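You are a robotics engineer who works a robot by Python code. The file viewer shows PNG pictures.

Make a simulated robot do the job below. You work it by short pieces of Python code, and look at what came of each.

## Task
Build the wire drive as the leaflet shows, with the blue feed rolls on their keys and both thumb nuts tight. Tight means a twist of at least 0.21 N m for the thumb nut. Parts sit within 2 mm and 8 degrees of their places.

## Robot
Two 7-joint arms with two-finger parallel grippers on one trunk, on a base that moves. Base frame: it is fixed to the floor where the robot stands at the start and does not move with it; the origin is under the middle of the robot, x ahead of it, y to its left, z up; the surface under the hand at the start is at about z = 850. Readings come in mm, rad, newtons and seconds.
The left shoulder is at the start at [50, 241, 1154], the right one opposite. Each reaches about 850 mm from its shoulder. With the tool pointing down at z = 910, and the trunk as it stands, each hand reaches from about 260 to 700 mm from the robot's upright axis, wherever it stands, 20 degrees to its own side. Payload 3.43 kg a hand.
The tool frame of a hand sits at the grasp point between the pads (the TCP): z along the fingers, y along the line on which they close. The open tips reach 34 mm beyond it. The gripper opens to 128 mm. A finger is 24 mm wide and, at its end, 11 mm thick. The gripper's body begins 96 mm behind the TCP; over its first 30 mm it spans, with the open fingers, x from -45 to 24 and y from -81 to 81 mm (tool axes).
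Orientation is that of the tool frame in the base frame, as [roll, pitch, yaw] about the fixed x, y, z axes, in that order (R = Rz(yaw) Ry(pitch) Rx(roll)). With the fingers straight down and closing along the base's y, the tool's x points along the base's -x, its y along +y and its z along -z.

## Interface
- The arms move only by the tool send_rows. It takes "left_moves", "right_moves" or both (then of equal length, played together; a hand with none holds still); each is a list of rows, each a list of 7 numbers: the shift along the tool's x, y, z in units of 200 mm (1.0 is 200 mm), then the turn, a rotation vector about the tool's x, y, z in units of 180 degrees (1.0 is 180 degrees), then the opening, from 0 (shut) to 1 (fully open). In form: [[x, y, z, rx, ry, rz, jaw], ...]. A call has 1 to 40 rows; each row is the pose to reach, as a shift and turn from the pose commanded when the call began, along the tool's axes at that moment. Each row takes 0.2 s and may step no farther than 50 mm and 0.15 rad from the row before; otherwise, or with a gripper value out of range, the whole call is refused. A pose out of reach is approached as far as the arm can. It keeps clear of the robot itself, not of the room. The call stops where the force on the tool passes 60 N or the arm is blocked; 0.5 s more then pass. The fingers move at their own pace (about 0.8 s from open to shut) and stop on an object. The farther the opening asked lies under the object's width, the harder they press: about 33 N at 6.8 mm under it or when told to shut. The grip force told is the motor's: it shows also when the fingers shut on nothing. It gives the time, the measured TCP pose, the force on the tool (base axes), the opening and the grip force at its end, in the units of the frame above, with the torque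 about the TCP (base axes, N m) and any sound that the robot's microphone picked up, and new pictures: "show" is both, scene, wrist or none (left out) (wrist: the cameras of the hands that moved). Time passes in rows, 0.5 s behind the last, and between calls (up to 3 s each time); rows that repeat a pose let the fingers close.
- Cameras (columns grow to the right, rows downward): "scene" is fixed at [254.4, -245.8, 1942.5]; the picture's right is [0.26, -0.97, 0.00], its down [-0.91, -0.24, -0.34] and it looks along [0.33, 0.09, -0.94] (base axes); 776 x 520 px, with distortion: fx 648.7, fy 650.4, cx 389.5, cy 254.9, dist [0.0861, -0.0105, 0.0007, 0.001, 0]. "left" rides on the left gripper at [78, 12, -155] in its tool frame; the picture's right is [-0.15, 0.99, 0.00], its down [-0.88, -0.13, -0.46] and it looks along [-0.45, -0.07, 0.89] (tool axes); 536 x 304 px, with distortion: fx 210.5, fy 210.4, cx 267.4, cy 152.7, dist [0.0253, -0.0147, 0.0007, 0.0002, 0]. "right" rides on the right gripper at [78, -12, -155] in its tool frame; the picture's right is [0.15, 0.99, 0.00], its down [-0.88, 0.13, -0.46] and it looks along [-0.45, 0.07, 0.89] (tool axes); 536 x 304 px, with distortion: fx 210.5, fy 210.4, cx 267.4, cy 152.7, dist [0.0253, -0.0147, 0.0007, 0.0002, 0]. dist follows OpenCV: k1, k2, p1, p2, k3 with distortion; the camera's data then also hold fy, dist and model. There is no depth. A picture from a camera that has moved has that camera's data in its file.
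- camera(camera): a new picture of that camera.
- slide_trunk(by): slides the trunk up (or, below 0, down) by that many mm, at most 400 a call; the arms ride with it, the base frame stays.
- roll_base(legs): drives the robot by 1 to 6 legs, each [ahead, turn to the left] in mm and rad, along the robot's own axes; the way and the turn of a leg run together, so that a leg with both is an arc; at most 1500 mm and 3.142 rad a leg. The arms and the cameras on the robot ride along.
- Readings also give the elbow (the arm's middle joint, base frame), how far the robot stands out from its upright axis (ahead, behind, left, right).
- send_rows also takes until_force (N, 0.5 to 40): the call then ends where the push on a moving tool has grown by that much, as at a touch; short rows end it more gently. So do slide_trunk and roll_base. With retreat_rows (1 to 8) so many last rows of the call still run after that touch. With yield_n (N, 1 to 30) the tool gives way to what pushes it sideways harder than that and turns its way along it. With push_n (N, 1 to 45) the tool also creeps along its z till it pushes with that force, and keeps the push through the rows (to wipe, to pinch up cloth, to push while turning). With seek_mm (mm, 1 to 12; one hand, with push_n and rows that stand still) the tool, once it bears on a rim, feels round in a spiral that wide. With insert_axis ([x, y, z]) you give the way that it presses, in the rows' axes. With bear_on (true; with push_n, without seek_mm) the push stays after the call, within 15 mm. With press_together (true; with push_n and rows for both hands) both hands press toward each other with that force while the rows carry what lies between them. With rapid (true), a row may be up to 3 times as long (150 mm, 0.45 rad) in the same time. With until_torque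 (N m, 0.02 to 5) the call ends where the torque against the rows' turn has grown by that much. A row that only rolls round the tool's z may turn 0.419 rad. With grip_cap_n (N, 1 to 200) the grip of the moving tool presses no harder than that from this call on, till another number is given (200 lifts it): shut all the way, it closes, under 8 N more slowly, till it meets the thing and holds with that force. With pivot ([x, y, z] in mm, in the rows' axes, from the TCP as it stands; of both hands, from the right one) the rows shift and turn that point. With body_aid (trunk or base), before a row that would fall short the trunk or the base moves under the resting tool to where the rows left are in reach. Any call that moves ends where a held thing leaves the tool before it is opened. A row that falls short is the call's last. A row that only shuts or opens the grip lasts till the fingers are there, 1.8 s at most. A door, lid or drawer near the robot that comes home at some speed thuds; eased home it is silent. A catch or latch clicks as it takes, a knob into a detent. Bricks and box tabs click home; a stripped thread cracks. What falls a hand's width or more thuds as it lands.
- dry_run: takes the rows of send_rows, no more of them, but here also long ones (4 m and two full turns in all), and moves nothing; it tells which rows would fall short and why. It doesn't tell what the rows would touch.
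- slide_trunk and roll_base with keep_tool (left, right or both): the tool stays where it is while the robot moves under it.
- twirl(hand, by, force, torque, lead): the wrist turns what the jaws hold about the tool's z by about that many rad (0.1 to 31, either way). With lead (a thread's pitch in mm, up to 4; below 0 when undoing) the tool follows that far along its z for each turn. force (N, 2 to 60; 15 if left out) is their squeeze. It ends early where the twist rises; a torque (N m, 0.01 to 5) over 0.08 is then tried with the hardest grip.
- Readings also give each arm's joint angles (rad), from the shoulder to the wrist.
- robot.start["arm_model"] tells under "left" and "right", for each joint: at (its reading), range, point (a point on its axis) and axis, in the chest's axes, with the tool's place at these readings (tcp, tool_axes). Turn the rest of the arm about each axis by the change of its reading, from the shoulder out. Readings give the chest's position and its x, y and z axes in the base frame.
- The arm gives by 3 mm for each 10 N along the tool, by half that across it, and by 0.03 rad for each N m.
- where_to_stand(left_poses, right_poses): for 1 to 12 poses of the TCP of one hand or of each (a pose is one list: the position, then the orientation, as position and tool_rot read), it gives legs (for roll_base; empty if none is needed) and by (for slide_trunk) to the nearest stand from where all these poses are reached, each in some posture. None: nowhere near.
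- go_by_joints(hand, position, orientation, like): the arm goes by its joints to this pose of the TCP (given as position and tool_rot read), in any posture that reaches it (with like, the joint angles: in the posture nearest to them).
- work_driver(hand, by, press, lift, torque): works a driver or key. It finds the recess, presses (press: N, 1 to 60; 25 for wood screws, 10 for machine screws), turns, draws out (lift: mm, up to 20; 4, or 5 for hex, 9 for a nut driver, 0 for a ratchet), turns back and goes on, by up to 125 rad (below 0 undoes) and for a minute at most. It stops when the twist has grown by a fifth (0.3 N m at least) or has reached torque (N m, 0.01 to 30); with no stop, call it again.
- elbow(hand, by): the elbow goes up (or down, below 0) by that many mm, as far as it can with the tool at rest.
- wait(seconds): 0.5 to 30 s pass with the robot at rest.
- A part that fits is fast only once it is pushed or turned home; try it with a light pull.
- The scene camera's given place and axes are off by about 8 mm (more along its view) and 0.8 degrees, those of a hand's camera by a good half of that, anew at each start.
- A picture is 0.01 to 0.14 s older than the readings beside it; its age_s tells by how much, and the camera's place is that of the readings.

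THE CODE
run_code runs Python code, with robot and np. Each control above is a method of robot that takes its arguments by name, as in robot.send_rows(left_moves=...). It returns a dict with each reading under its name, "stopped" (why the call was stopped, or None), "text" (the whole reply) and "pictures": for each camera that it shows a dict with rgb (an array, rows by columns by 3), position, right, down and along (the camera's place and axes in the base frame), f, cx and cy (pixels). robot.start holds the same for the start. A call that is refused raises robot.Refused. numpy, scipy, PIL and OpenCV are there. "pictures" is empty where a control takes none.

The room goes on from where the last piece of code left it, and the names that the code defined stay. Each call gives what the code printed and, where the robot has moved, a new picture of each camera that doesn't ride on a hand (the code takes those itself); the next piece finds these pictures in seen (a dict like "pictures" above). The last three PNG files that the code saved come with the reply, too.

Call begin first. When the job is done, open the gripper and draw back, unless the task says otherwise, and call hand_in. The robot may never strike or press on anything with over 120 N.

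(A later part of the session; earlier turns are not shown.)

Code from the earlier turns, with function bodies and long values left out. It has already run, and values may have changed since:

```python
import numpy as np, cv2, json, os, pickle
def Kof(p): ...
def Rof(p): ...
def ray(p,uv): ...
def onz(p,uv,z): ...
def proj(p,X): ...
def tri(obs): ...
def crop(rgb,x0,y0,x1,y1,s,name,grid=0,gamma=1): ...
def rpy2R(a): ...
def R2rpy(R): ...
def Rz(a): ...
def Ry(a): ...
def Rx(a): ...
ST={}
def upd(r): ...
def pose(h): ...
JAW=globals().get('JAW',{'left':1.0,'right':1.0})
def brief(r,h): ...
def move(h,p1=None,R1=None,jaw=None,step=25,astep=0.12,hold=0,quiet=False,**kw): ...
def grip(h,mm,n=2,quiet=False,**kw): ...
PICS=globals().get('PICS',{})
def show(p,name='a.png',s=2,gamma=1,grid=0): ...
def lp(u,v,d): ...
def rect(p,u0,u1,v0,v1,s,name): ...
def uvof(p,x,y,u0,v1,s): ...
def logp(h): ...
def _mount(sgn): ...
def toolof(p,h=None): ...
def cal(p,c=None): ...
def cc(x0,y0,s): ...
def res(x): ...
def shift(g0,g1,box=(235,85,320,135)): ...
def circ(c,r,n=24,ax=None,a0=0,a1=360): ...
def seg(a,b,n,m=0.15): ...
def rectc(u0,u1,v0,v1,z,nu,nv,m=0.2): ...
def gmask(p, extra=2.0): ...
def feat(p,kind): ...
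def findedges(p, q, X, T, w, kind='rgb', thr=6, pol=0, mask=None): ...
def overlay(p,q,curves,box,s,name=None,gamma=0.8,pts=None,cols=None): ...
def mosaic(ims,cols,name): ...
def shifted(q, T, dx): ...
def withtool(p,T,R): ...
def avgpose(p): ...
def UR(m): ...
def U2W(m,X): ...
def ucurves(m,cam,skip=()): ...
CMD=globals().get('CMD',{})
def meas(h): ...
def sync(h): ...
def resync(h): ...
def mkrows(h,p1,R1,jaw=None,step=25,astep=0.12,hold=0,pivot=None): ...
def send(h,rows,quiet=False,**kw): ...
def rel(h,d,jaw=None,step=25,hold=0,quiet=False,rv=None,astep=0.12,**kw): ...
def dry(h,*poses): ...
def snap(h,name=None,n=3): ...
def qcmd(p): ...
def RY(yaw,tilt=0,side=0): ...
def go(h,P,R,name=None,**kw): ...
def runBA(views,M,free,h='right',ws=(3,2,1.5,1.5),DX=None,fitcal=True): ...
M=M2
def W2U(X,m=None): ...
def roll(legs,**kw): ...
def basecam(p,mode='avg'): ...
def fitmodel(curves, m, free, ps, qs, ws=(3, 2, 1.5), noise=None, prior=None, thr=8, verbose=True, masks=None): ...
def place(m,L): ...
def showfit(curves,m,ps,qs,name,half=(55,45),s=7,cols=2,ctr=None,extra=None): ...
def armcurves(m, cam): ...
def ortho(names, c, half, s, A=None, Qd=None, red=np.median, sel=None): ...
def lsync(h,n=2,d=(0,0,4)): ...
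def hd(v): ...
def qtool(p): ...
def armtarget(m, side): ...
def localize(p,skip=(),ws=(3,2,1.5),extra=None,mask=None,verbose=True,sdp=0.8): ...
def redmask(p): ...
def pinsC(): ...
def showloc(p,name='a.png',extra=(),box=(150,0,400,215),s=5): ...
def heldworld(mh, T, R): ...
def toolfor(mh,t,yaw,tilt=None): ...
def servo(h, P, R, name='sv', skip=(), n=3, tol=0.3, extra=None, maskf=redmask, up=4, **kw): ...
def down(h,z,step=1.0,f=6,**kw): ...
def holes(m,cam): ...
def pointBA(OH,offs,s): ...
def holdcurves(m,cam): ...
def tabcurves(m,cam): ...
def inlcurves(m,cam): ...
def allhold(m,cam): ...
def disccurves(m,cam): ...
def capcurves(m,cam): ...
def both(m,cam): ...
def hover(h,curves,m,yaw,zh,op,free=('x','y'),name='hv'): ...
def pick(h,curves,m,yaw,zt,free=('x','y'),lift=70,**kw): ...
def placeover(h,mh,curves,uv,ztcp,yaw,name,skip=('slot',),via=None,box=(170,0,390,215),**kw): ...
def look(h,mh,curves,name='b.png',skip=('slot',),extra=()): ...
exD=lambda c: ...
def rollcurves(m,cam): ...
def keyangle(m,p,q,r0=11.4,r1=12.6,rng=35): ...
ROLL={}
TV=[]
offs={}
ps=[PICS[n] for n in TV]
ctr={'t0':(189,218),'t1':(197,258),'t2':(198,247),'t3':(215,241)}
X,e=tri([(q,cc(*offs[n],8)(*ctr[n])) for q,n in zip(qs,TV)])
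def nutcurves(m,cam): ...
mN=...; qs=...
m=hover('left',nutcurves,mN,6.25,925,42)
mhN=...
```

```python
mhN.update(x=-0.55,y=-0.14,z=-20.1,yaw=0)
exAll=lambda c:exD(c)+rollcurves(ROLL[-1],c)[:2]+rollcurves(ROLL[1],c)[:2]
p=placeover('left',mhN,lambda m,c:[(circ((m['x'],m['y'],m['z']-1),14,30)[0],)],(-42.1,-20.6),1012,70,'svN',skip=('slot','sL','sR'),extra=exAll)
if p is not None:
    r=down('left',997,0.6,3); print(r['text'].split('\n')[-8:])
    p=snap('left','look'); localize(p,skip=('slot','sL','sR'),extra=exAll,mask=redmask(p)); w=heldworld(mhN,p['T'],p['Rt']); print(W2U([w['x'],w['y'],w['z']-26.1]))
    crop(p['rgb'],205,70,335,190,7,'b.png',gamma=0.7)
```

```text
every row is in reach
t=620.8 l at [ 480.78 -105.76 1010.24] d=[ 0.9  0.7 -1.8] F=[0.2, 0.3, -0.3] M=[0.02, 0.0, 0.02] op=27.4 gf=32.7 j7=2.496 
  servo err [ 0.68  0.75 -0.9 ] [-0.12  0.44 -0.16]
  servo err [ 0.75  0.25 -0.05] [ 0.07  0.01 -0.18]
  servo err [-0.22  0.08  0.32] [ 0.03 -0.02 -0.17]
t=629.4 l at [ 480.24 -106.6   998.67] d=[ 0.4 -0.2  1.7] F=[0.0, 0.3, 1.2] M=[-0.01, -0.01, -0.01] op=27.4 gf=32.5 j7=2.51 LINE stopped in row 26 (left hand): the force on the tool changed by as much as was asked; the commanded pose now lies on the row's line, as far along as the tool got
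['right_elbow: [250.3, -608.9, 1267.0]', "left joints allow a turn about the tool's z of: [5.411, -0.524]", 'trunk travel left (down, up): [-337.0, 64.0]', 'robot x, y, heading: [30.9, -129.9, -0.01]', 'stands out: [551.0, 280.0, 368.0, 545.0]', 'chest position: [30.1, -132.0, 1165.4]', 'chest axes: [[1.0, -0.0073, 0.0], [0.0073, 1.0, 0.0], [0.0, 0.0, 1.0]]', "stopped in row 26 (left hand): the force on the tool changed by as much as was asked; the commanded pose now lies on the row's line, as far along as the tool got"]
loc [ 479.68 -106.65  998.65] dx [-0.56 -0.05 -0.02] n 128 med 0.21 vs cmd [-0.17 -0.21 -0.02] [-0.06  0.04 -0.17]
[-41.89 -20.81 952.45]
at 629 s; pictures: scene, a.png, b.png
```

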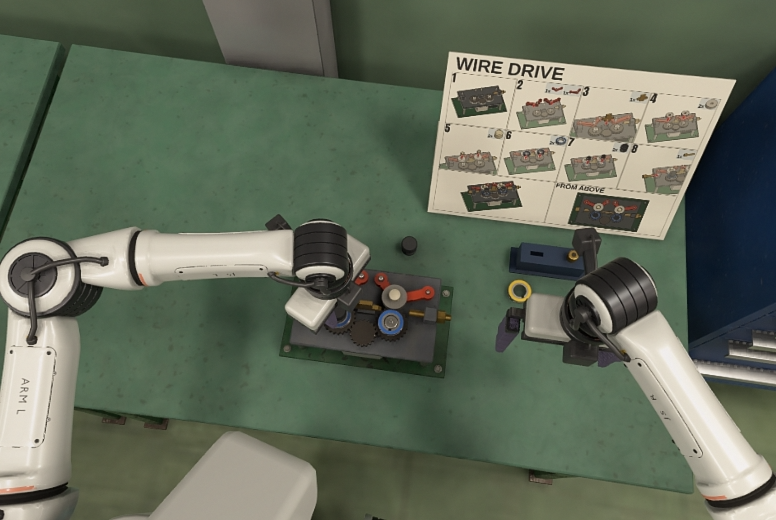

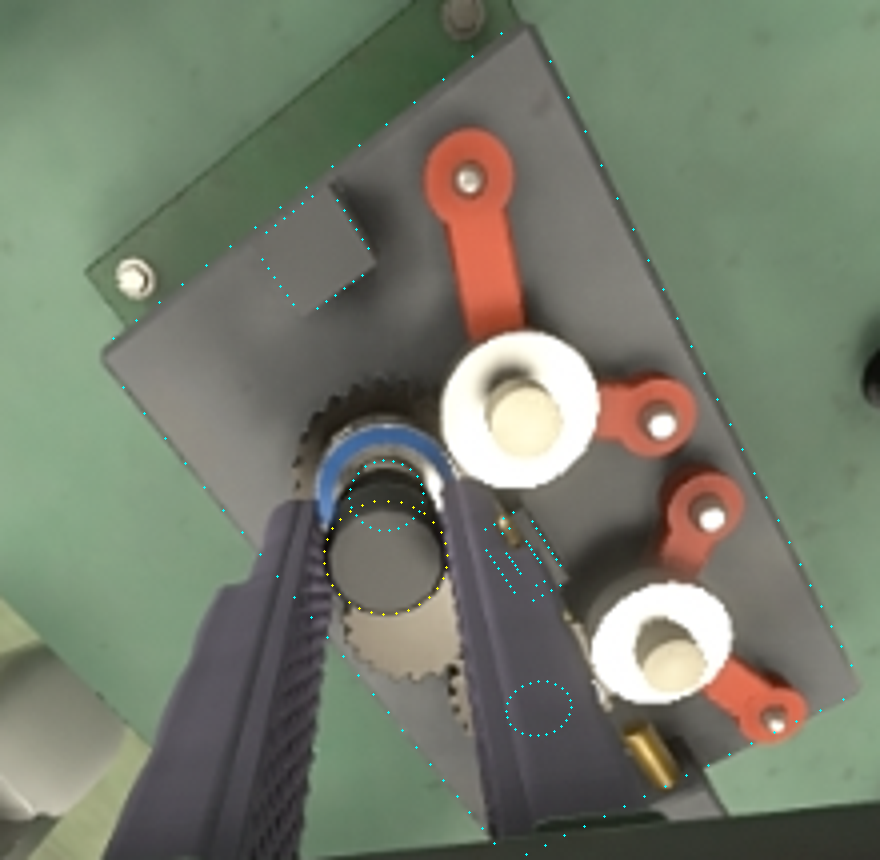

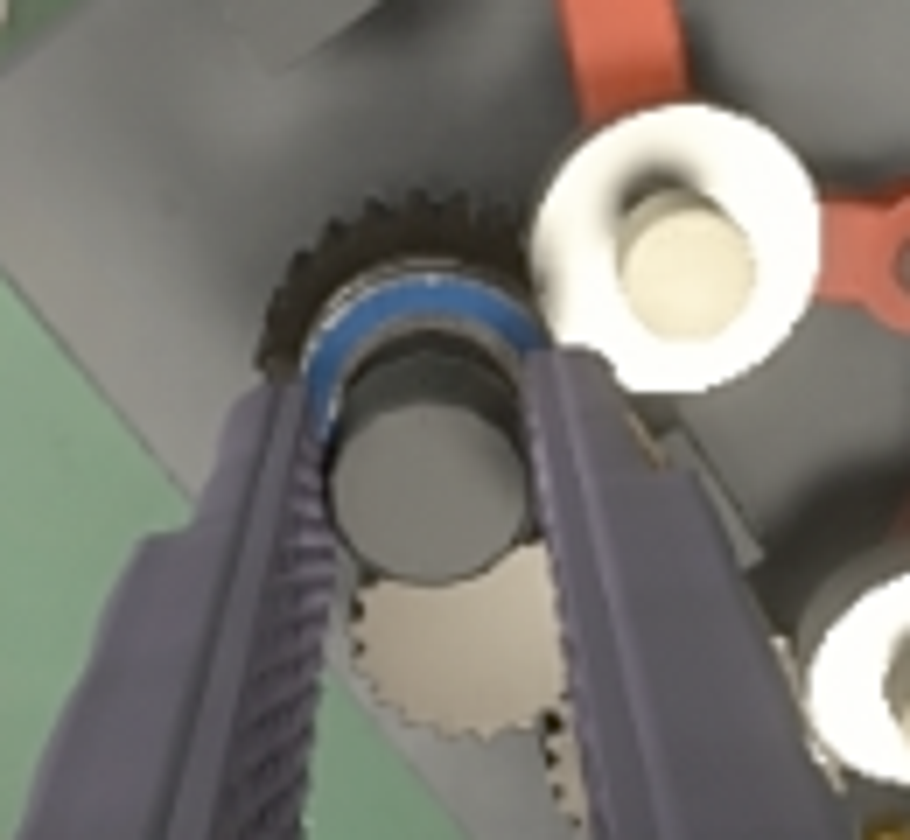

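```python
def turnrows(h,ang,da=0.25,lead=1.0,hold=0):
    n=int(np.ceil(abs(ang)/da)); rows=[[0,0,lead*ang*i/n/(2*np.pi)/200,0,0,ang*i/n/np.pi,JAW[h]] for i in range(1,n+1)]
    return [[float(x) for x in r] for r in rows+[rows[-1]]*hold]
r=send('left',turnrows('left',3.0),push_n=4,until_torque=0.15,pivot=[-0.55,0.14,0])
print(r['text'].split('\n')[-1])
p=snap('left','look'); localize(p,skip=('slot','sL','sR'),extra=exAll,mask=redmask(p)); w=heldworld(mhN,p['T'],p['Rt']); print(W2U([w['x'],w['y'],w['z']-26.1]),hd(p['Rt'][:,0]))
crop(p['rgb'],205,70,335,190,7,'b.png',gamma=0.7)
```

```text
t=632.3 l at [ 479.9  -107.07  997.46] d=[ 0.1 -0.6 -0.7] F=[-0.5, 2.4, 4.1] M=[0.01, 0.08, 0.03] op=27.4 gf=33.2 j7=-0.471 SYNC 
chest axes: [[1.0, -0.0072, 0.0005], [0.0072, 1.0, -0.0002], [-0.0005, 0.0002, 1.0]]
loc [ 480.03 -107.13  997.7 ] dx [ 0.13 -0.06  0.23] n 177 med 0.09 vs cmd [ 0.13 -0.06  0.23] [-0.01 -0.03 -0.  ]
[-42.56 -20.36 951.5 ] -102.03482939338585
at 632 s; pictures: scene, b.png
```

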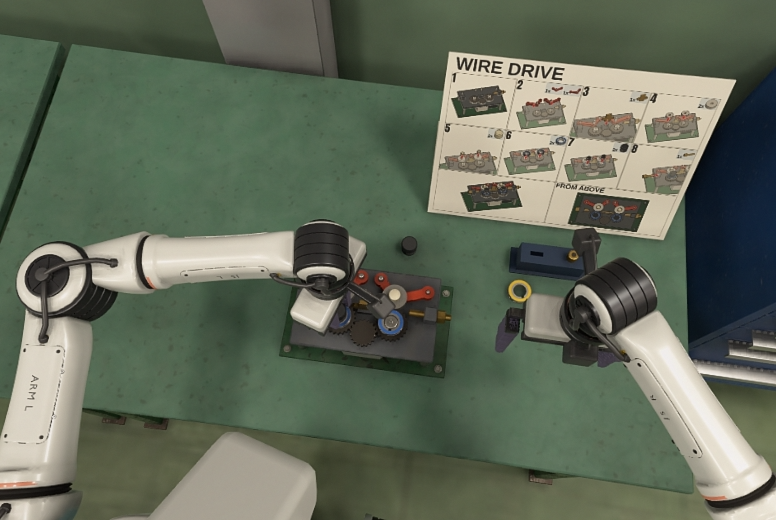

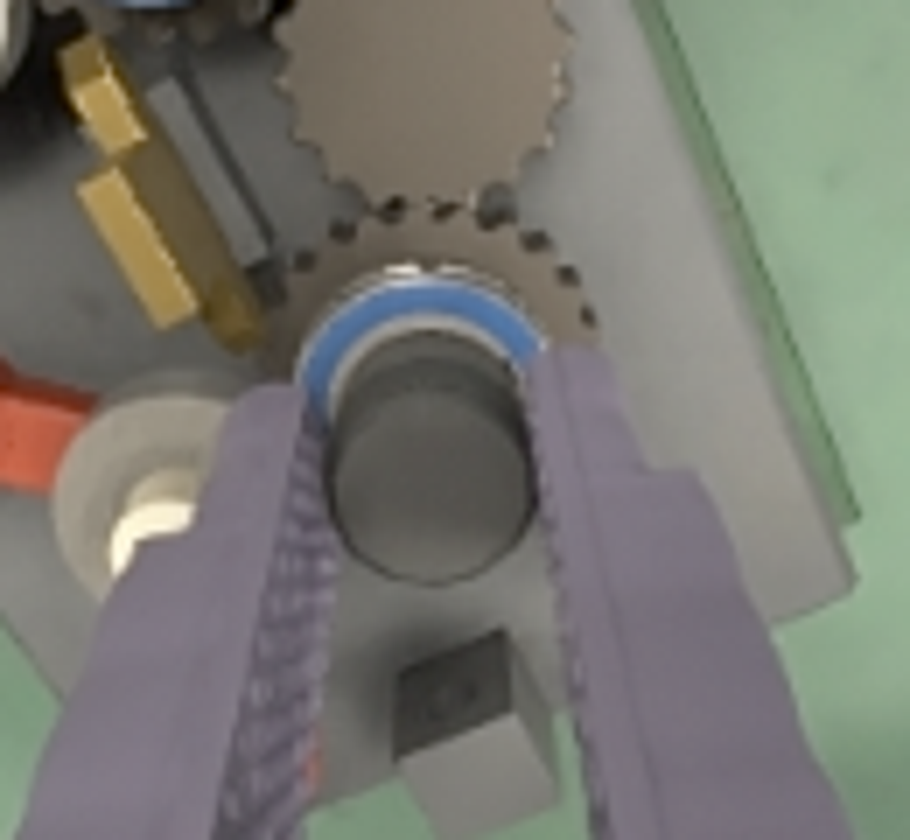

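```python
grip('left',35,2)
P=U2W(M,[-42.1,-20.6,999.0]); R=RY(20)
move('left',P,CMD['left'][1],quiet=True); move('left',P,R,astep=0.14,hold=1)
p=servo('left',P,R,'svT',skip=('slot','sL','sR'),extra=exAll,up=3,n=2)
def nutpos(p):
    c_=U2W(M,[-42.1,-20.6,977])
    return None
r=upd(robot.twirl(hand='left',by=12.0,force=12,torque=0.28,lead=1.0)); print(r['text'])
```

```text
t=633.7 l at [ 480.05 -106.91  997.46] d=[ 0.1  0.2 -0. ] F=[0.1, -0.7, 1.1] M=[0.02, 0.0, 0.03] op=34.7 gf=0.0 j7=-0.475 
t=637.6 l at [ 478.91 -108.95  997.59] d=[-0.9 -2.  -1.4] F=[-0.3, 0.6, 0.2] M=[-0.01, 0.02, 0.01] op=34.7 gf=0.0 j7=1.656 
  servo err [-0.53 -1.26 -1.61] [-0.32  0.03  0.37]
  servo err [ 0.09 -0.26  0.49] [0.19 0.09 0.26]
  servo err [-0.09  0.25 -0.83] [0.15 0.08 0.26]
time: 680.0
left_position: [479.9, -105.8, 996.3]
left_tool_rot: [-3.133, -0.004, -2.231]
left_ft_force: [0.9, 0.2, -0.2]
left_mean force: [0.11, -0.01, 0.18]
left_moment: [0.01, 0.0, 0.0]
left_opening: 43.5
left_gripper_force: 0.1
left_joint angles: [1.604, 0.288, -1.401, 1.592, -1.536, 1.74, -0.916]
left_elbow: [385.1, 175.6, 1182.4]
right_position: [479.8, -419.1, 1079.5]
right_tool_rot: [-3.141, 0.006, 0.104]
right_ft_force: [-0.7, 0.1, 0.0]
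right_mean force: [0.08, -0.08, 0.0]
right_moment: [0.0, -0.01, 0.0]
right_opening: 128.0
right_gripper_force: 0.1
right_joint angles: [2.115, 0.923, -1.824, 1.709, -1.223, 1.716, 0.66]
right_elbow: [250.3, -608.9, 1267.0]
trunk travel left (down, up): [-337.0, 64.0]
robot x, y, heading: [30.9, -129.9, -0.01]
stands out: [551.0, 280.0, 371.0, 545.0]
chest position: [30.1, -132.0, 1165.5]
chest axes: [[1.0, -0.0073, 0.0], [0.0073, 1.0, 0.0], [0.0, 0.0, 1.0]]
fingers rolled: 12.008
strokes: 5
at 680 s; pictures: scene
```

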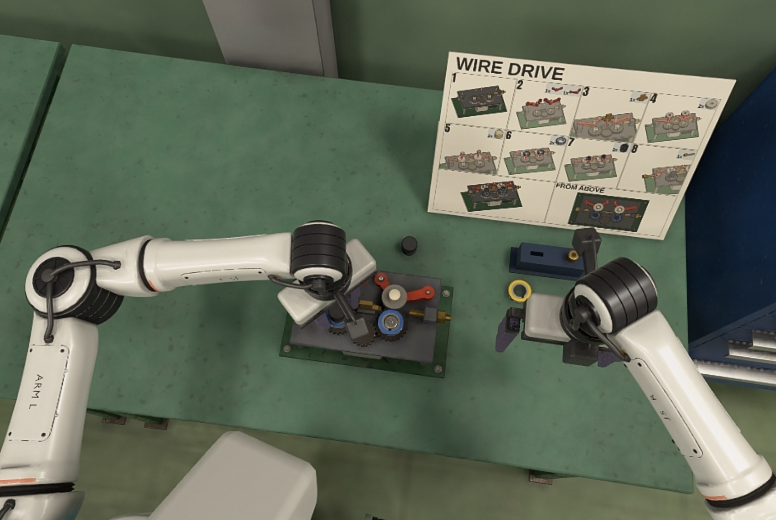

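```python
JAW['left']=43.5/128; sync('left')
def knob(m,cam): 
    L=nutcurves(m,cam); a=hd(cam-[m['x'],m['y'],0])
    return place(m,[(circ((0,0,0),m['Rt'],30),'rgb',0),(circ((0,0,-1),m['R'],20,a0=a+110,a1=a+250),'rgb',0)])
def nutz(p,s,z0=976):
    localize(p,skip=('slot','sL','sR'),extra=exAll,mask=redmask(p),verbose=False); c_=U2W(M,[s*42.07,-20.7,z0])
    mm,_=fitmodel(knob,dict(mN,x=c_[0],y=c_[1],z=z0,yaw=0),['z'],[p],[p['q']],ws=(1.5,1.2),thr=3); return mm
p=snap('left','nz'); mm=nutz(p,-1); showfit(knob,mm,[p],[p['q']],'a.png',half=(45,45),s=8)
grip('left',35,1)
P=U2W(M,[-42.1,-20.6,998.5]); R=RY(-60)
move('left',P,CMD['left'][1],quiet=True); move('left',P,R,astep=0.14,hold=1)
p=servo('left',P,R,'svT',skip=('slot','sL','sR'),extra=exAll,up=3,n=2)
r=upd(robot.twirl(hand='left',by=12.0,force=12,torque=0.28,lead=1.0)); print(r['text'].split('chest axes')[1],r['left_position'],r['left_opening'],r['left_moment'])
JAW['left']=r['left_opening']/128; sync('left')
p=snap('left','nz'); mm=nutz(p,-1,975); showfit(knob,mm,[p],[p['q']],'b.png',half=(45,45),s=8)
```

```text
z=976.86±0.20 | n 40 med 0.2
t=680.8 l at [ 480.   -106.22  996.6 ] d=[-0.  0. -0.] F=[0.7, 0.1, -0.6] M=[-0.01, -0.02, 0.0] op=34.9 gf=0.1 j7=-0.916 
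t=683.5 l at [ 478.96 -107.18  998.71] d=[-0.8 -0.2  0.2] F=[-0.7, -0.2, 0.6] M=[0.01, 0.03, 0.0] op=34.9 gf=0.0 j7=0.267 
  servo err [-0.69  0.23  0.1 ] [-0.14  0.02  0.01]
  servo err [-0.64  0.07 -0.28] [-0.13 -0.02 -0.2 ]
  servo err [ 0.13 -0.19  0.36] [ 0.35  0.08 -0.23]
: [[1.0, -0.0073, 0.0], [0.0073, 1.0, 0.0], [0.0, 0.0, 1.0]]
fingers rolled: 10.123
strokes: 6
stopped: the twist at the wrist rose to the torque asked for [479.2, -107.0, 997.3] 43.6 [0.04, -0.02, 0.04]
z=975.38±0.20 | n 44 med 0.18
at 733 s; pictures: scene, a.png, b.png
```

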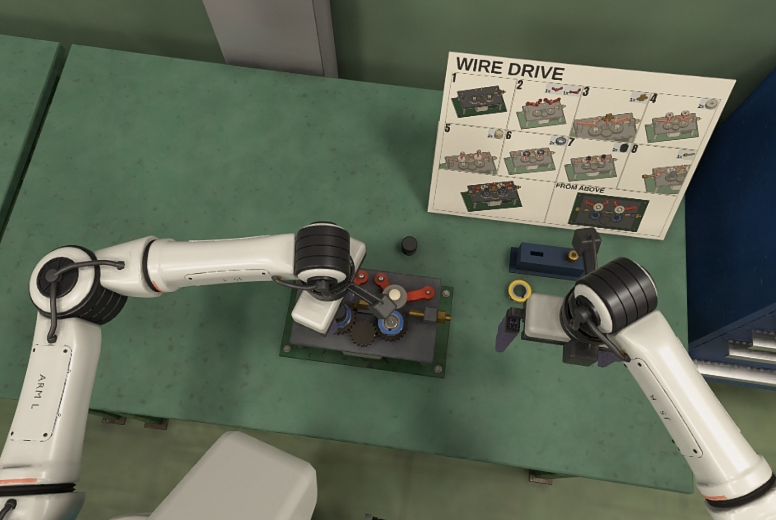

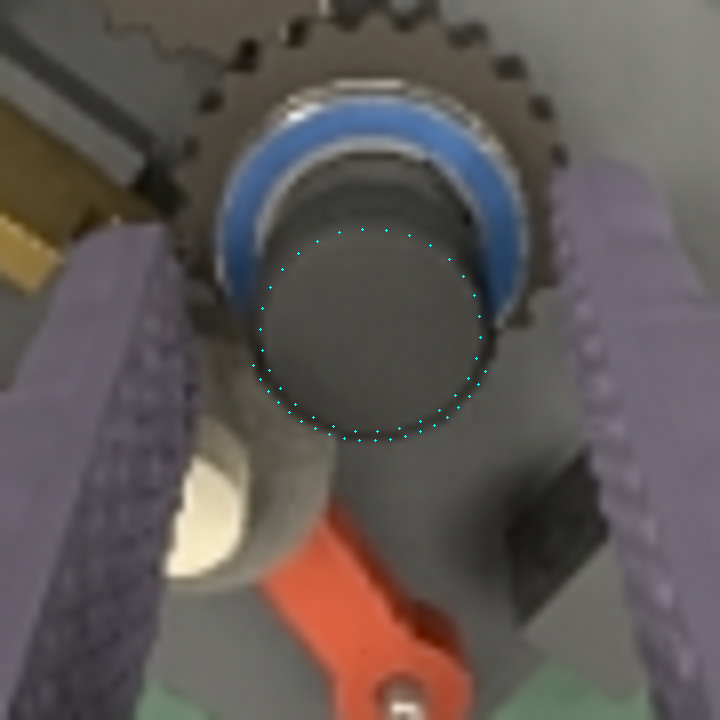

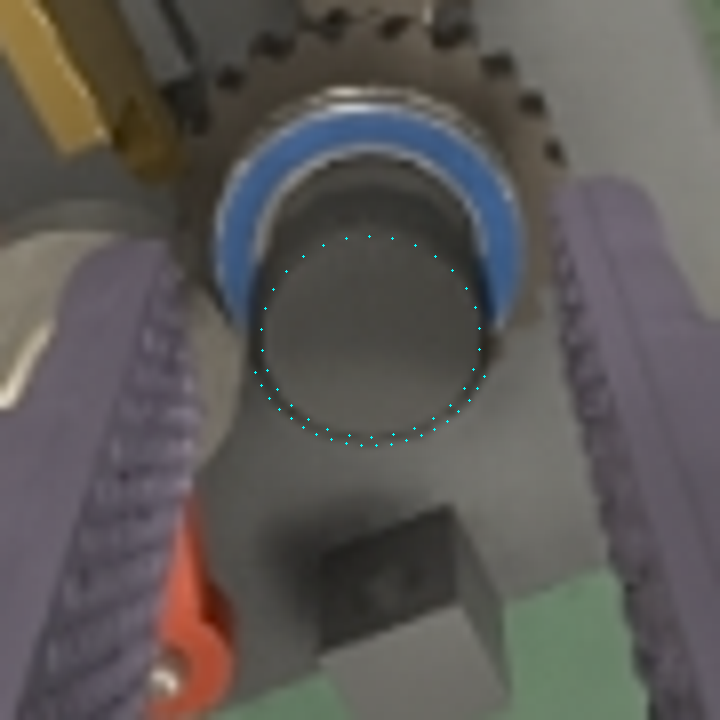

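```python
def mom(h,n=6):
    v=[];f=[]
    for i in range(n):
        r=upd(robot.wait(seconds=0.5)); v.append(r[h+'_moment']); f.append(r[h+'_ft_force'])
    return np.mean(v,0),np.mean(f,0)
def torquetest(h,goal=0.29,da=0.4,nmax=30):
    m0,_=mom(h); print('free',m0)
    grip(h,0,2,grip_cap_n=200); m1,f1=mom(h,4); print('gripped',m1,f1)
    for i in range(nmax):
        r=upd(robot.send_rows(**{h+'_moves':[[0,0,0,0,0,da/180,0.]]})); m,f=mom(h,3)
        print(round((i+1)*da,1),'Mz',round(m[2]-m0[2],3),'yaw',round(np.degrees(r[h+'_tool_rot'][2]),2),f, r['text'].split('\n')[-1] if 'heard' in r['text'] else '')
        if m[2]-m0[2]>=goal: break
    m,f=mom(h,8); print('held',m-m0); sync(h)
torquetest('left')
```

```text
free [-0.01  0.01 -0.01]
t=737.1 l at [ 479.82 -107.37  997.25] d=[ 0.  -0.1  0.1] F=[-0.5, -0.9, 0.2] M=[0.0, 0.04, -0.02] op=27.2 gf=33.0 j7=-0.436 
gripped [-0.   -0.01 -0.03] [ 0.35 -0.15 -0.1 ]
0.4 Mz 0.01 yaw -100.61 [-0.43  0.07  0.2 ] 
0.8 Mz 0.137 yaw -100.61 [-0.27  0.07 -0.17] 
1.2 Mz 0.187 yaw -100.9 [-0.7  -0.13  0.13] 
1.6 Mz 0.187 yaw -101.47 [-0.17  0.1   0.  ] 
2.0 Mz 0.193 yaw -101.81 [-0.67 -0.07  0.13] 
2.4 Mz 0.15 yaw -102.22 [0.07 0.   0.1 ] 
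2.8 Mz 0.173 yaw -102.44 [-0.1   0.47  0.23] 
3.2 Mz 0.203 yaw -102.85 [ 0.4  -0.27 -0.13] 
3.6 Mz 0.167 yaw -103.25 [-0.3  -0.17  0.17] 
4.0 Mz 0.167 yaw -103.65 [-0.53 -0.13 -0.43] 
4.4 Mz 0.21 yaw -104.22 [-0.37  0.2  -0.03] 
4.8 Mz 0.177 yaw -104.51 [ 0.33 -0.1   0.  ] 
5.2 Mz 0.163 yaw -105.02 [-0.23 -0.07  0.2 ] 
5.6 Mz 0.18 yaw -105.25 [-0.2  -0.2  -0.23] 
6.0 Mz 0.183 yaw -105.6 [-0.27  0.63 -0.1 ] 
6.4 Mz 0.157 yaw -106.11 [ 0.03 -0.03 -0.13] 
6.8 Mz 0.187 yaw -106.51 [-0.07 -0.57 -0.23] 
7.2 Mz 0.193 yaw -107.03 [-0.73 -0.37 -0.17] 
7.6 Mz 0.19 yaw -107.31 [ 0.03 -0.2   0.  ] 
8.0 Mz 0.147 yaw -107.83 [ 0.2   0.57 -0.37] 
8.4 Mz 0.167 yaw -108.12 [-0.47  0.    0.  ] 
8.8 Mz 0.2 yaw -108.58 [ 0.03 -0.07 -0.2 ] 
9.2 Mz 0.177 yaw -108.92 [ 0.17  0.23 -0.13] 
9.6 Mz 0.173 yaw -109.43 [-0.3  -0.13 -0.2 ] 
10.0 Mz 0.147 yaw -109.72 [ 0.1  -0.5  -0.03] 
10.4 Mz 0.18 yaw -110.07 [-0.27  0.77 -0.3 ] 
10.8 Mz 0.177 yaw -110.52 [-0.1  0.1  0.1] 
11.2 Mz 0.183 yaw -110.92 [-0.07 -0.37 -0.13] 
11.6 Mz 0.157 yaw -111.38 [-0.37 -0.07 -0.07] 
12.0 Mz 0.167 yaw -111.67 [ 0.03  0.3  -0.47] 
held [-0.01  0.    0.09]
at 797 s; pictures: scene
```

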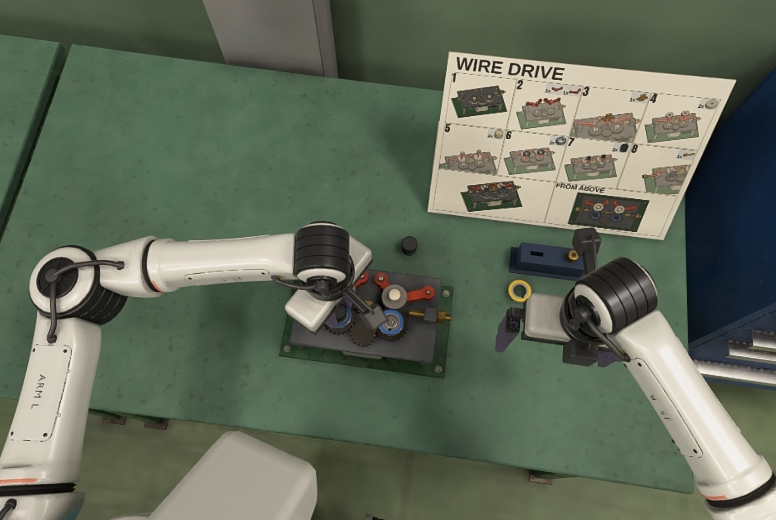

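```python
def tighten(h,goal,ang=0.8,da=0.03):
    grip(h,34,2,quiet=True); grip(h,0,3,quiet=True); m0,_=mom(h,3); y0=ST[h+'_tool_rot'][2]
    r=send(h,turnrows(h,ang,da,lead=0),until_torque=goal)
    print('start',m0,'turned deg',round(np.degrees((y0-r[h+'_tool_rot'][2]+np.pi)%(2*np.pi)-np.pi),1),'M',r[h+'_moment'],r['stopped']); return r
pa=snap('left','tq0')
r=tighten('left',0.32)
pb=snap('left','tq1')
mosaic([crop(p['rgb'],225,85,315,175,8,None,gamma=0.5) for p in(pa,pb)],2,'a.png')
```

```text
t=801.5 l at [ 479.66 -106.92  997.31] d=[ 0.5 -0.3 -0.5] F=[1.0, -0.1, 0.0] M=[-0.05, -0.03, -0.22] op=27.1 gf=32.7 j7=-0.672 SYNC stopped in row 3 (left hand): the torque grew by the amount asked; the commanded pose is now the measured one
start [-0.01 -0.01 -0.02] turned deg 1.8 M [-0.05, -0.03, -0.22] stopped in row 3 (left hand): the torque grew by the amount asked; the commanded pose is now the measured one
at 801 s; pictures: scene, a.png
```

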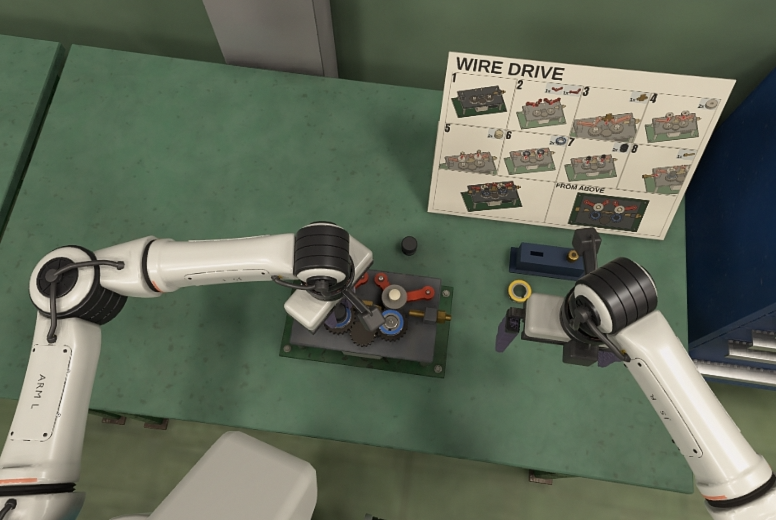

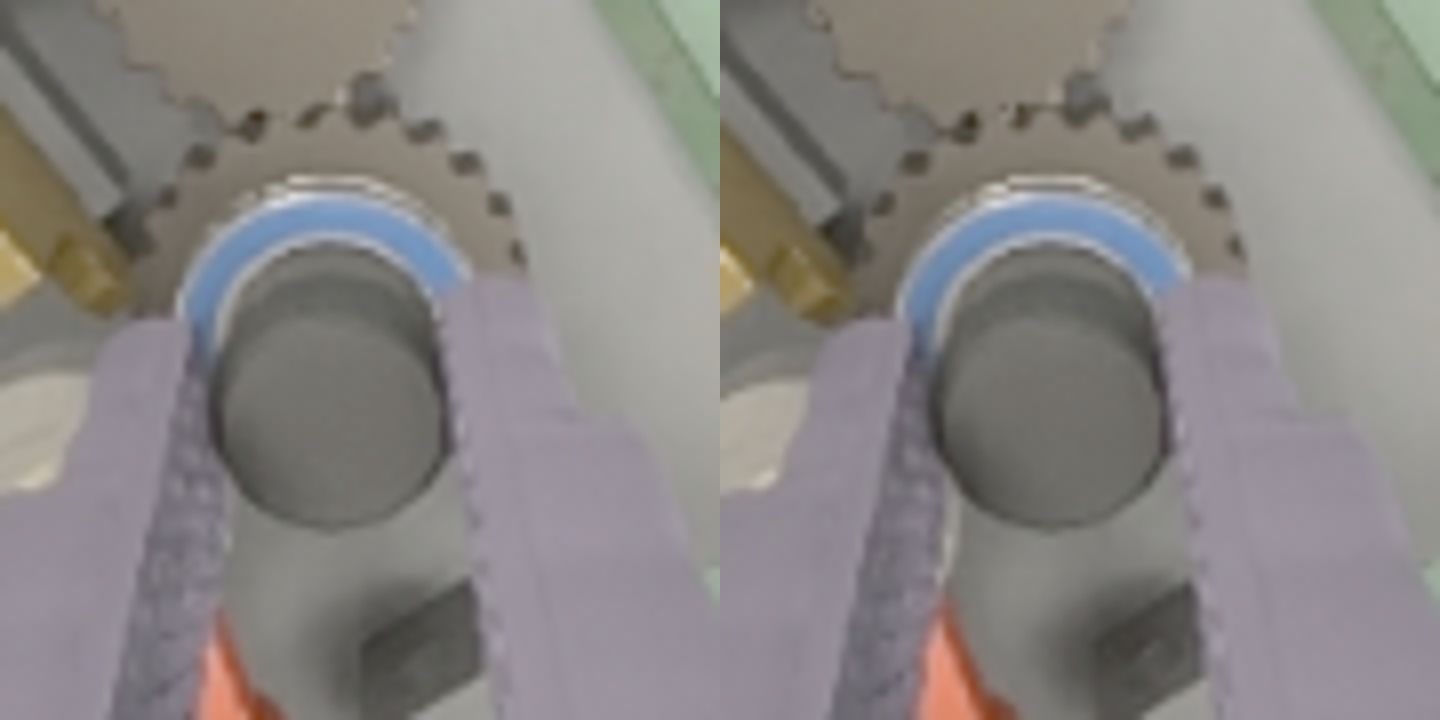

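```python
def finaltwist(h,goal=0.30,da=0.9,n=6):
    grip(h,34,2,quiet=True); grip(h,0,3,quiet=True); m0,_=mom(h,3); out=[]
    for i in range(n):
        r=upd(robot.send_rows(**{h+'_moves':[[0,0,0,0,0,da/180,0.]]})); out.append(round(r[h+'_moment'][2]-m0[2],2))
        if 'heard' in r['text']: print(r['text'].split('\n')[-1])
        if out[-1]>=goal: break
    print('twist readings',out); sync(h); grip(h,36,2)
finaltwist('left')
sync('left'); rel('left',[0,0,30],step=6); rel('left',[0,0,30],quiet=True)
go('left',[470,120,1070],RY(-30),jaw=128,quiet=True)
r=roll([[70,0]])
pc=go('right',[620,-190,990],RY(6),'nutR',quiet=True); show(pc,'a.png',2,grid=20)
```

```text
twist readings [np.float64(0.36)]
t=806.3 l at [ 479.57 -107.15  997.6 ] d=[-0.5 -0.5  0.3] F=[-1.1, -0.2, 0.3] M=[0.01, -0.02, 0.0] op=36.1 gf=0.2 j7=-0.679 
t=807.7 l at [ 479.44 -106.59 1027.42] d=[-0.1  0.6 -0.2] F=[1.0, 0.8, -0.1] M=[0.02, 0.02, 0.02] op=36.1 gf=0.0 j7=-0.688 
[101.1, -133.4, -0.008] None [100.9, -132.9, 1165.0] chest axes: [[1.0, -0.0073, -0.0004], [0.0073, 1.0, 0.0], [0.0004, 0.0, 1.0]]
at 815 s; pictures: scene, a.png
```

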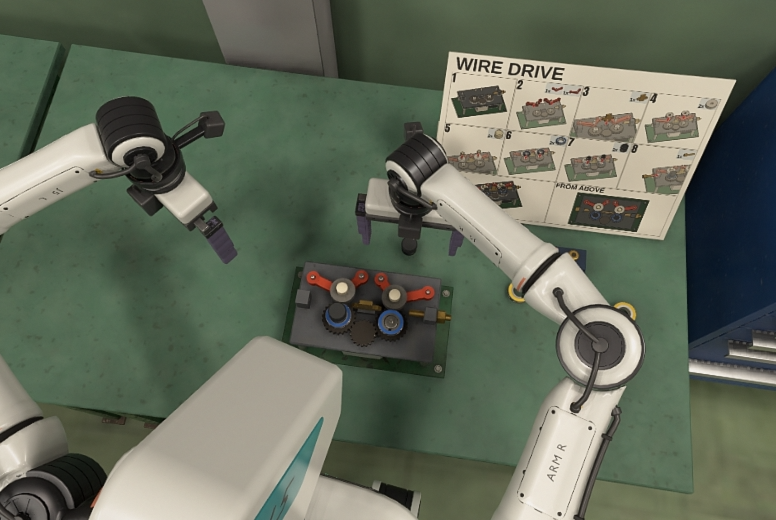

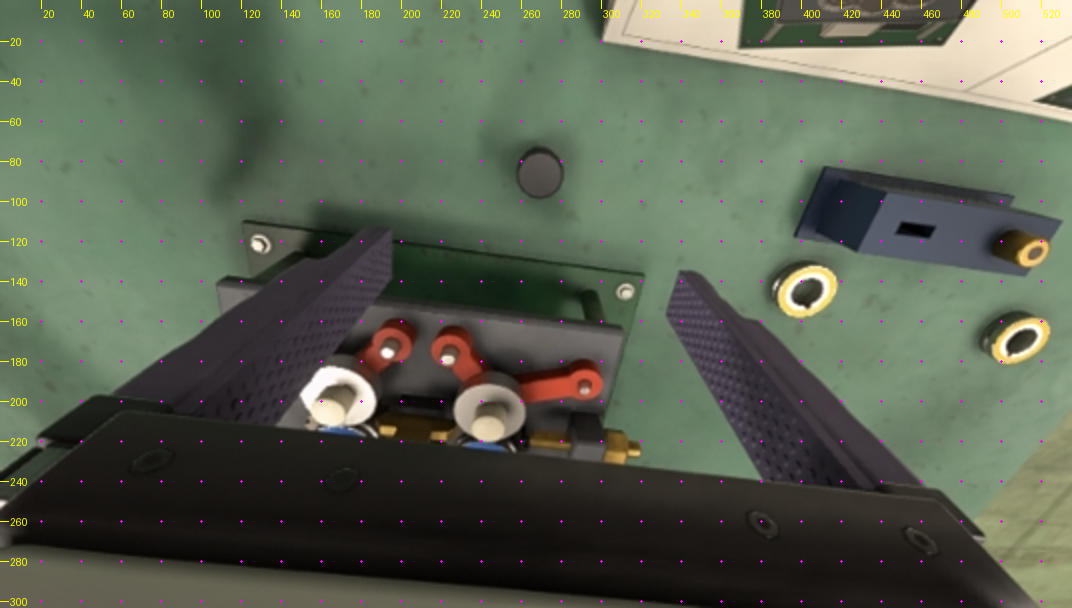

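```python
X=onz(basecam(pc)[0],(269.3,86.3),876); print(X)
m=hover('right',nutcurves,dict(mN,x=X[0],y=X[1],yaw=0),6.25,925,42)
if m: mhN=pick('right',nutcurves,m,6.25,897.2)
```

```text
[ 652.99 -184.56  876.  ]
every row is in reach
lsync [ 1.36  0.05 -0.74  0.11  0.06 -0.03]
x=651.54±0.08 y=-184.07±0.08 | n 50 med 0.11
t=822.4 r at [ 651.32 -185.41  897.46] d=[-0.2 -1.3  0.3] F=[-0.4, 1.1, -0.2] M=[0.01, -0.01, -0.03] op=42.2 gf=0.0 j7=0.805 
t=823.4 r at [ 651.27 -185.39  897.26] d=[-0.3 -1.3  0.1] F=[-0.1, 1.2, 0.2] M=[0.0, 0.02, -0.03] op=27.5 gf=32.9 j7=0.805 
t=825.5 r at [ 651.88 -183.87  969.06] d=[0.3 0.2 1.9] F=[0.4, -0.2, -0.3] M=[0.01, 0.03, 0.01] op=27.5 gf=33.3 j7=0.789 
x=0.22±0.08 y=0.31±0.11 | n 34 med 0.08
x=0.05±0.10 y=0.25±0.12 | n 26 med 0.08
at 825 s; pictures: scene, a.png, b.png
```

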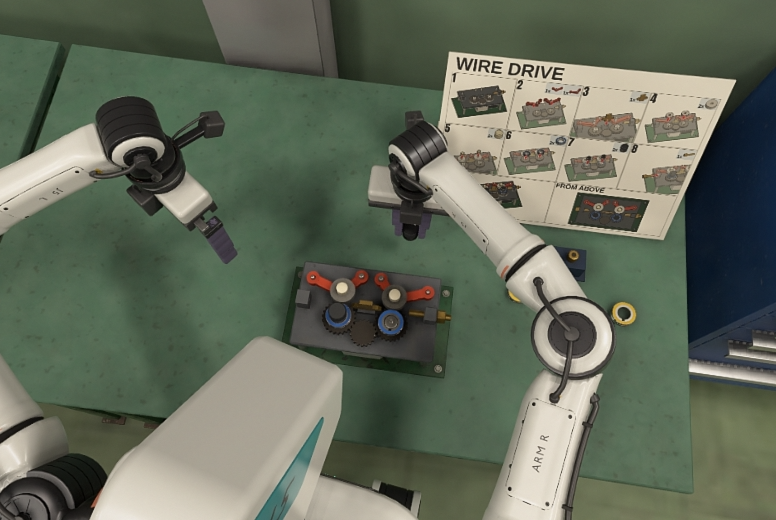

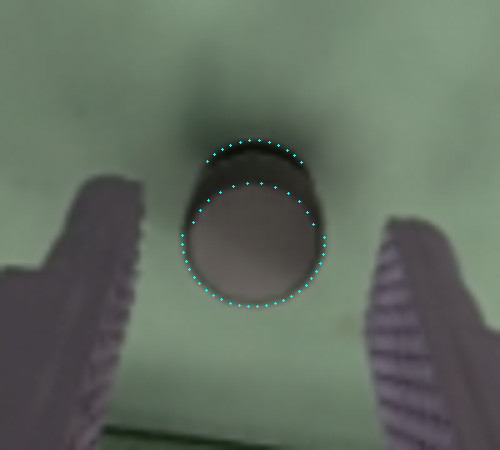

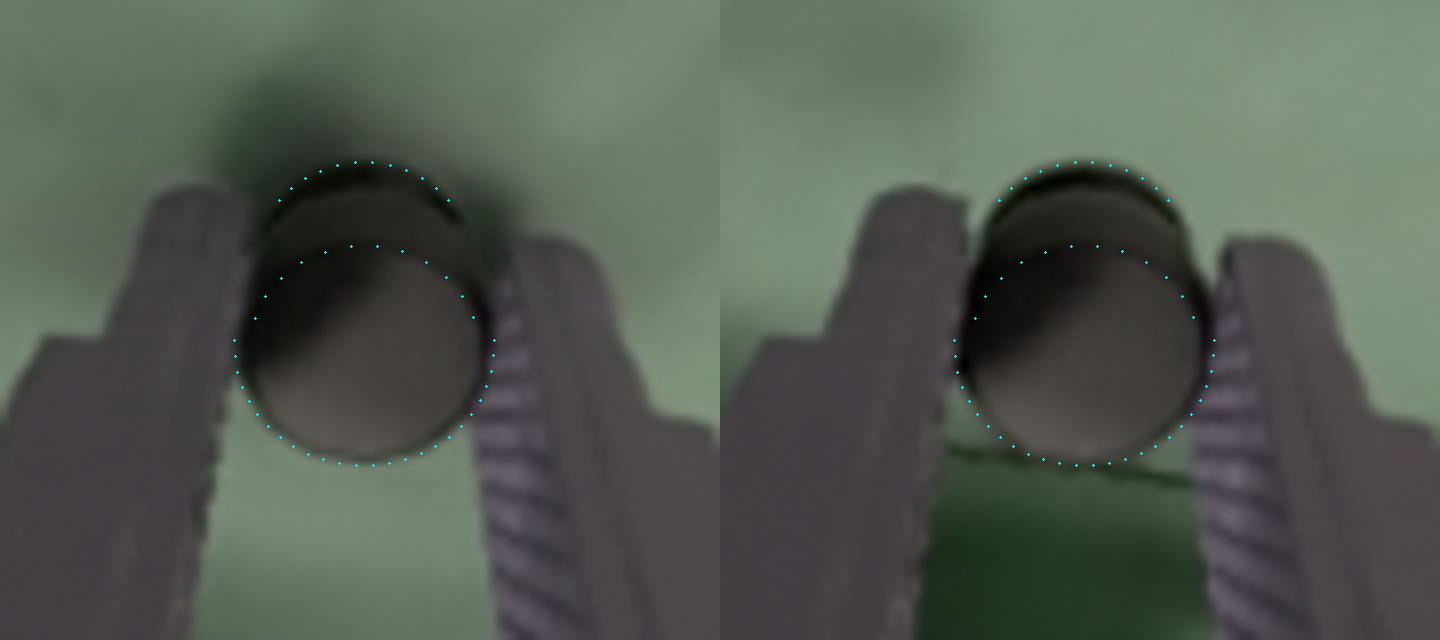

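```python
rel('right',[0,0,80],quiet=True)
r=roll([[-60,0]])
mhN.update(x=0.15,y=0.3,z=-21.0,yaw=0)
p=placeover('right',mhN,lambda m,c:[(circ((m['x'],m['y'],m['z']-1),14,30)[0],)],(42.05,-20.75),1013,120,'svN2',skip=('slot','sL','sR'),extra=exAll)
if p is not None:
    r=down('right',997,0.6,3)
    p=snap('right','look'); localize(p,skip=('slot','sL','sR'),extra=exAll,mask=redmask(p)); w=heldworld(mhN,p['T'],p['Rt']); nb=W2U([w['x'],w['y'],w['z']-26.1]); print(nb)
    if nb[2]<954:
        r=send('right',turnrows('right',3.0),push_n=4,until_torque=0.15,pivot=[0.15,0.0,0])
        p=snap('right','look'); localize(p,skip=('slot','sL','sR'),extra=exAll,mask=redmask(p)); w=heldworld(mhN,p['T'],p['Rt']); print(W2U([w['x'],w['y'],w['z']-26.1]),hd(p['Rt'][:,0]))
    crop(p['rgb'],205,70,335,190,7,'b.png',gamma=0.7)
```

```text
[38.0, -130.6, -0.009] None [39.4, -131.9, 1165.1] chest axes: [[1.0, -0.009, 0.0005], [0.009, 1.0, 0.0], [-0.0005, 0.0, 1.0]]
every row is in reach
t=833.7 r at [ 490.01 -189.15 1013.54] d=[0.9 1.5 0.5] F=[0.3, -0.3, 0.3] M=[0.01, 0.01, -0.02] op=27.5 gf=33.5 j7=-0.84 
  servo err [ 0.14  1.75 -0.58] [-0.23 -0.06 -0.19]
  servo err [ 0.34 -0.15 -0.06] [-0.25 -0.02 -0.23]
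  servo err [ 0.09 -0.24  0.25] [0.35 0.16 0.28]
  servo err [ 0.05 -0.25  0.53] [0.33 0.05 0.29]
t=843.4 r at [ 489.89 -191.18  999.53] d=[ 0.8 -0.5  2.5] F=[-0.1, 0.6, 0.5] M=[-0.05, 0.02, -0.01] op=27.5 gf=32.9 j7=-0.84 LINE stopped in row 28 (right hand): the force on the tool changed by as much as was asked; the commanded pose now lies on the row's line, as far along as the tool got
loc [ 489.41 -190.78  999.17] dx [-0.48  0.4  -0.37] n 125 med 0.19 vs cmd [ 0.28 -0.14 -0.37] [-0.    0.01 -0.11]
[ 42.21 -20.49 952.07]
t=846.3 r at [ 488.86 -190.68  999.36] d=[-0.3 -0.   0.3] F=[-0.6, 0.0, 3.0] M=[-0.06, 0.05, 0.04] op=27.5 gf=33.3 j7=2.129 SYNC 
loc [ 488.48 -190.62 1000.1 ] dx [-0.39  0.07  0.74] n 113 med 0.22 vs cmd [-0.39  0.07  0.74] [-0.01 -0.02  0.01]
[ 41.95 -20.75 953.  ] -51.91910086132358
at 846 s; pictures: scene, a.png, b.png
```

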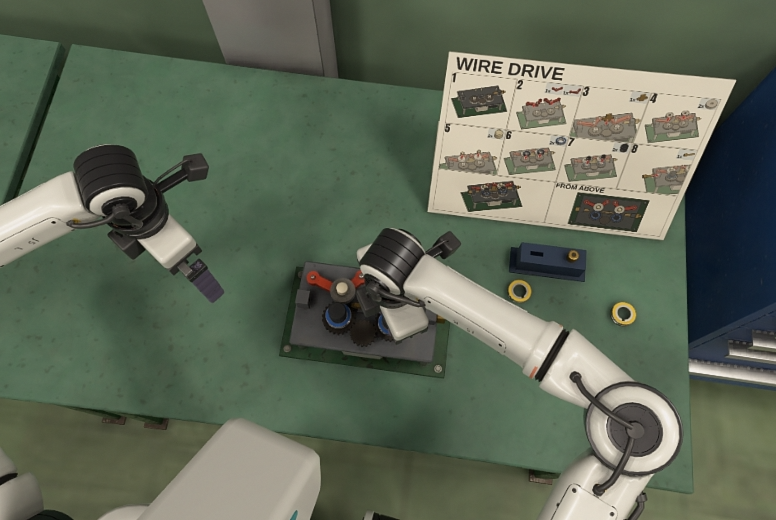

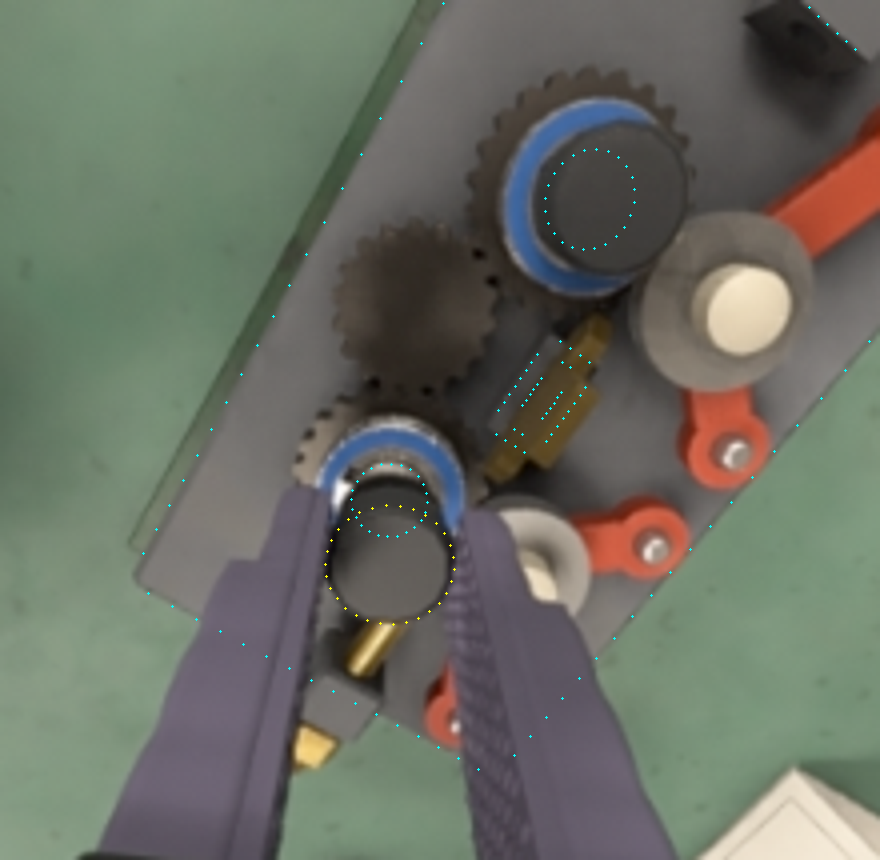

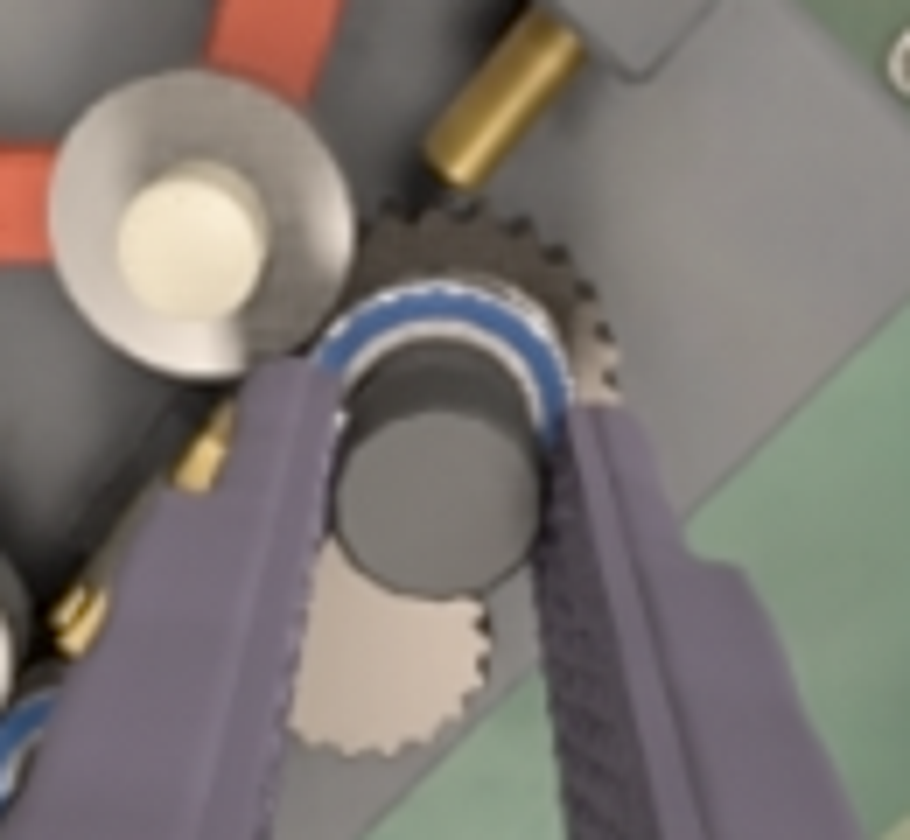

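```python
def twirlstep(h,s,z,yaw,by=12.0):
    grip(h,35,2,quiet=True)
    P=U2W(M,[s*42.07,-20.7,z]); R=RY(yaw)
    move(h,P,CMD[h][1],quiet=True); move(h,P,R,astep=0.14,hold=1,quiet=True)
    servo(h,P,R,'svT',skip=('slot','sL','sR'),extra=exAll,up=3,n=2)
    r=upd(robot.twirl(hand=h,by=by,force=12,torque=0.28,lead=1.0)); print(r['text'].split('\n')[-3:],r[h+'_position'],r[h+'_opening'],np.degrees(r[h+'_tool_rot'][2]))
    JAW[h]=r[h+'_opening']/128; sync(h)
    p=snap(h,'nz'); mm=nutz(p,s,976); showfit(knob,mm,[p],[p['q']],'a.png',half=(45,45),s=7); return r
r=twirlstep('right',1,999.5,60)
```

```text
servo err [ 0.6   0.12 -2.08] [-0.07 -0.11  0.22]
  servo err [ 0.05  0.1  -0.23] [-0.05 -0.11  0.09]
['chest axes: [[1.0, -0.009, 0.0], [0.009, 1.0, 0.0], [0.0, 0.0, 1.0]]', 'fingers rolled: 12.008', 'strokes: 5'] [489.1, -190.2, 997.1] 43.7 -88.29279622965986
z=977.37±0.19 | n 37 med 0.14
at 893 s; pictures: scene, a.png
```

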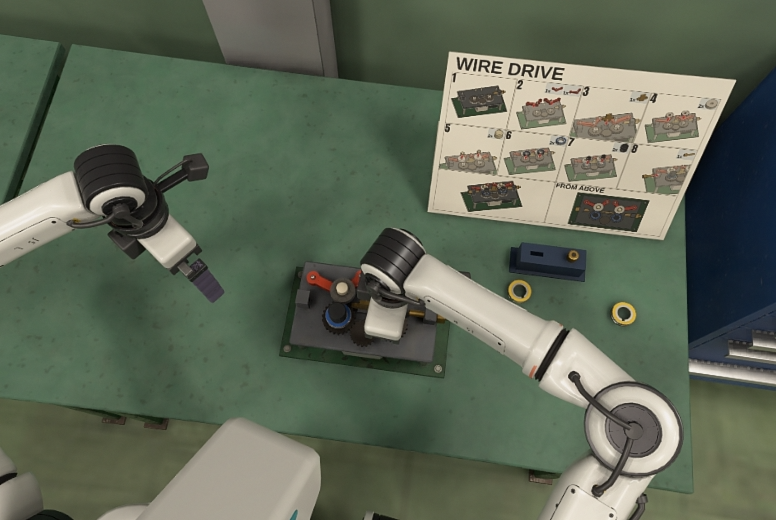

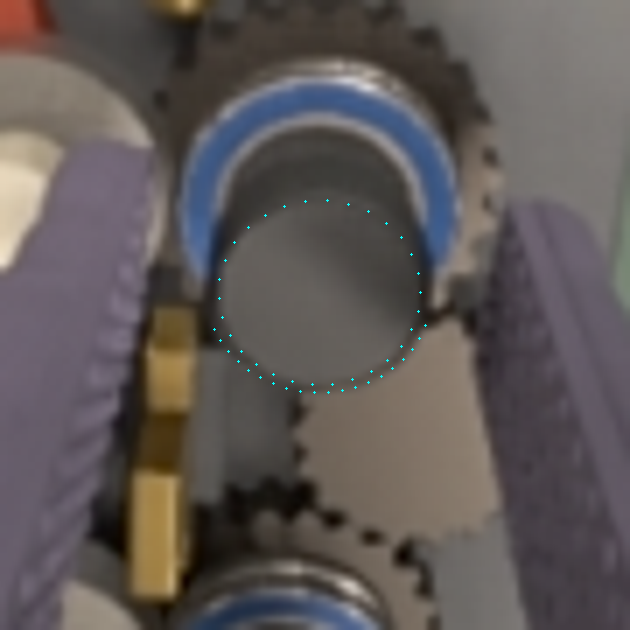

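```python
r=twirlstep('right',1,999.0,40,by=14)
```

```text
servo err [-1.41 -0.19  0.34] [-0.11  0.2   0.51]
  servo err [-0.61  0.19  0.17] [-0.05 -0.26 -0.03]
  servo err [-0.45  0.44 -0.78] [-0.12  0.21 -0.1 ]
['fingers rolled: 10.315', 'strokes: 6', 'stopped: the twist at the wrist rose to the torque asked for'] [489.1, -191.2, 998.0] 43.5 -16.844959176846203
z=976.00±0.18 | n 40 med 0.1
at 948 s; pictures: scene, a.png
```

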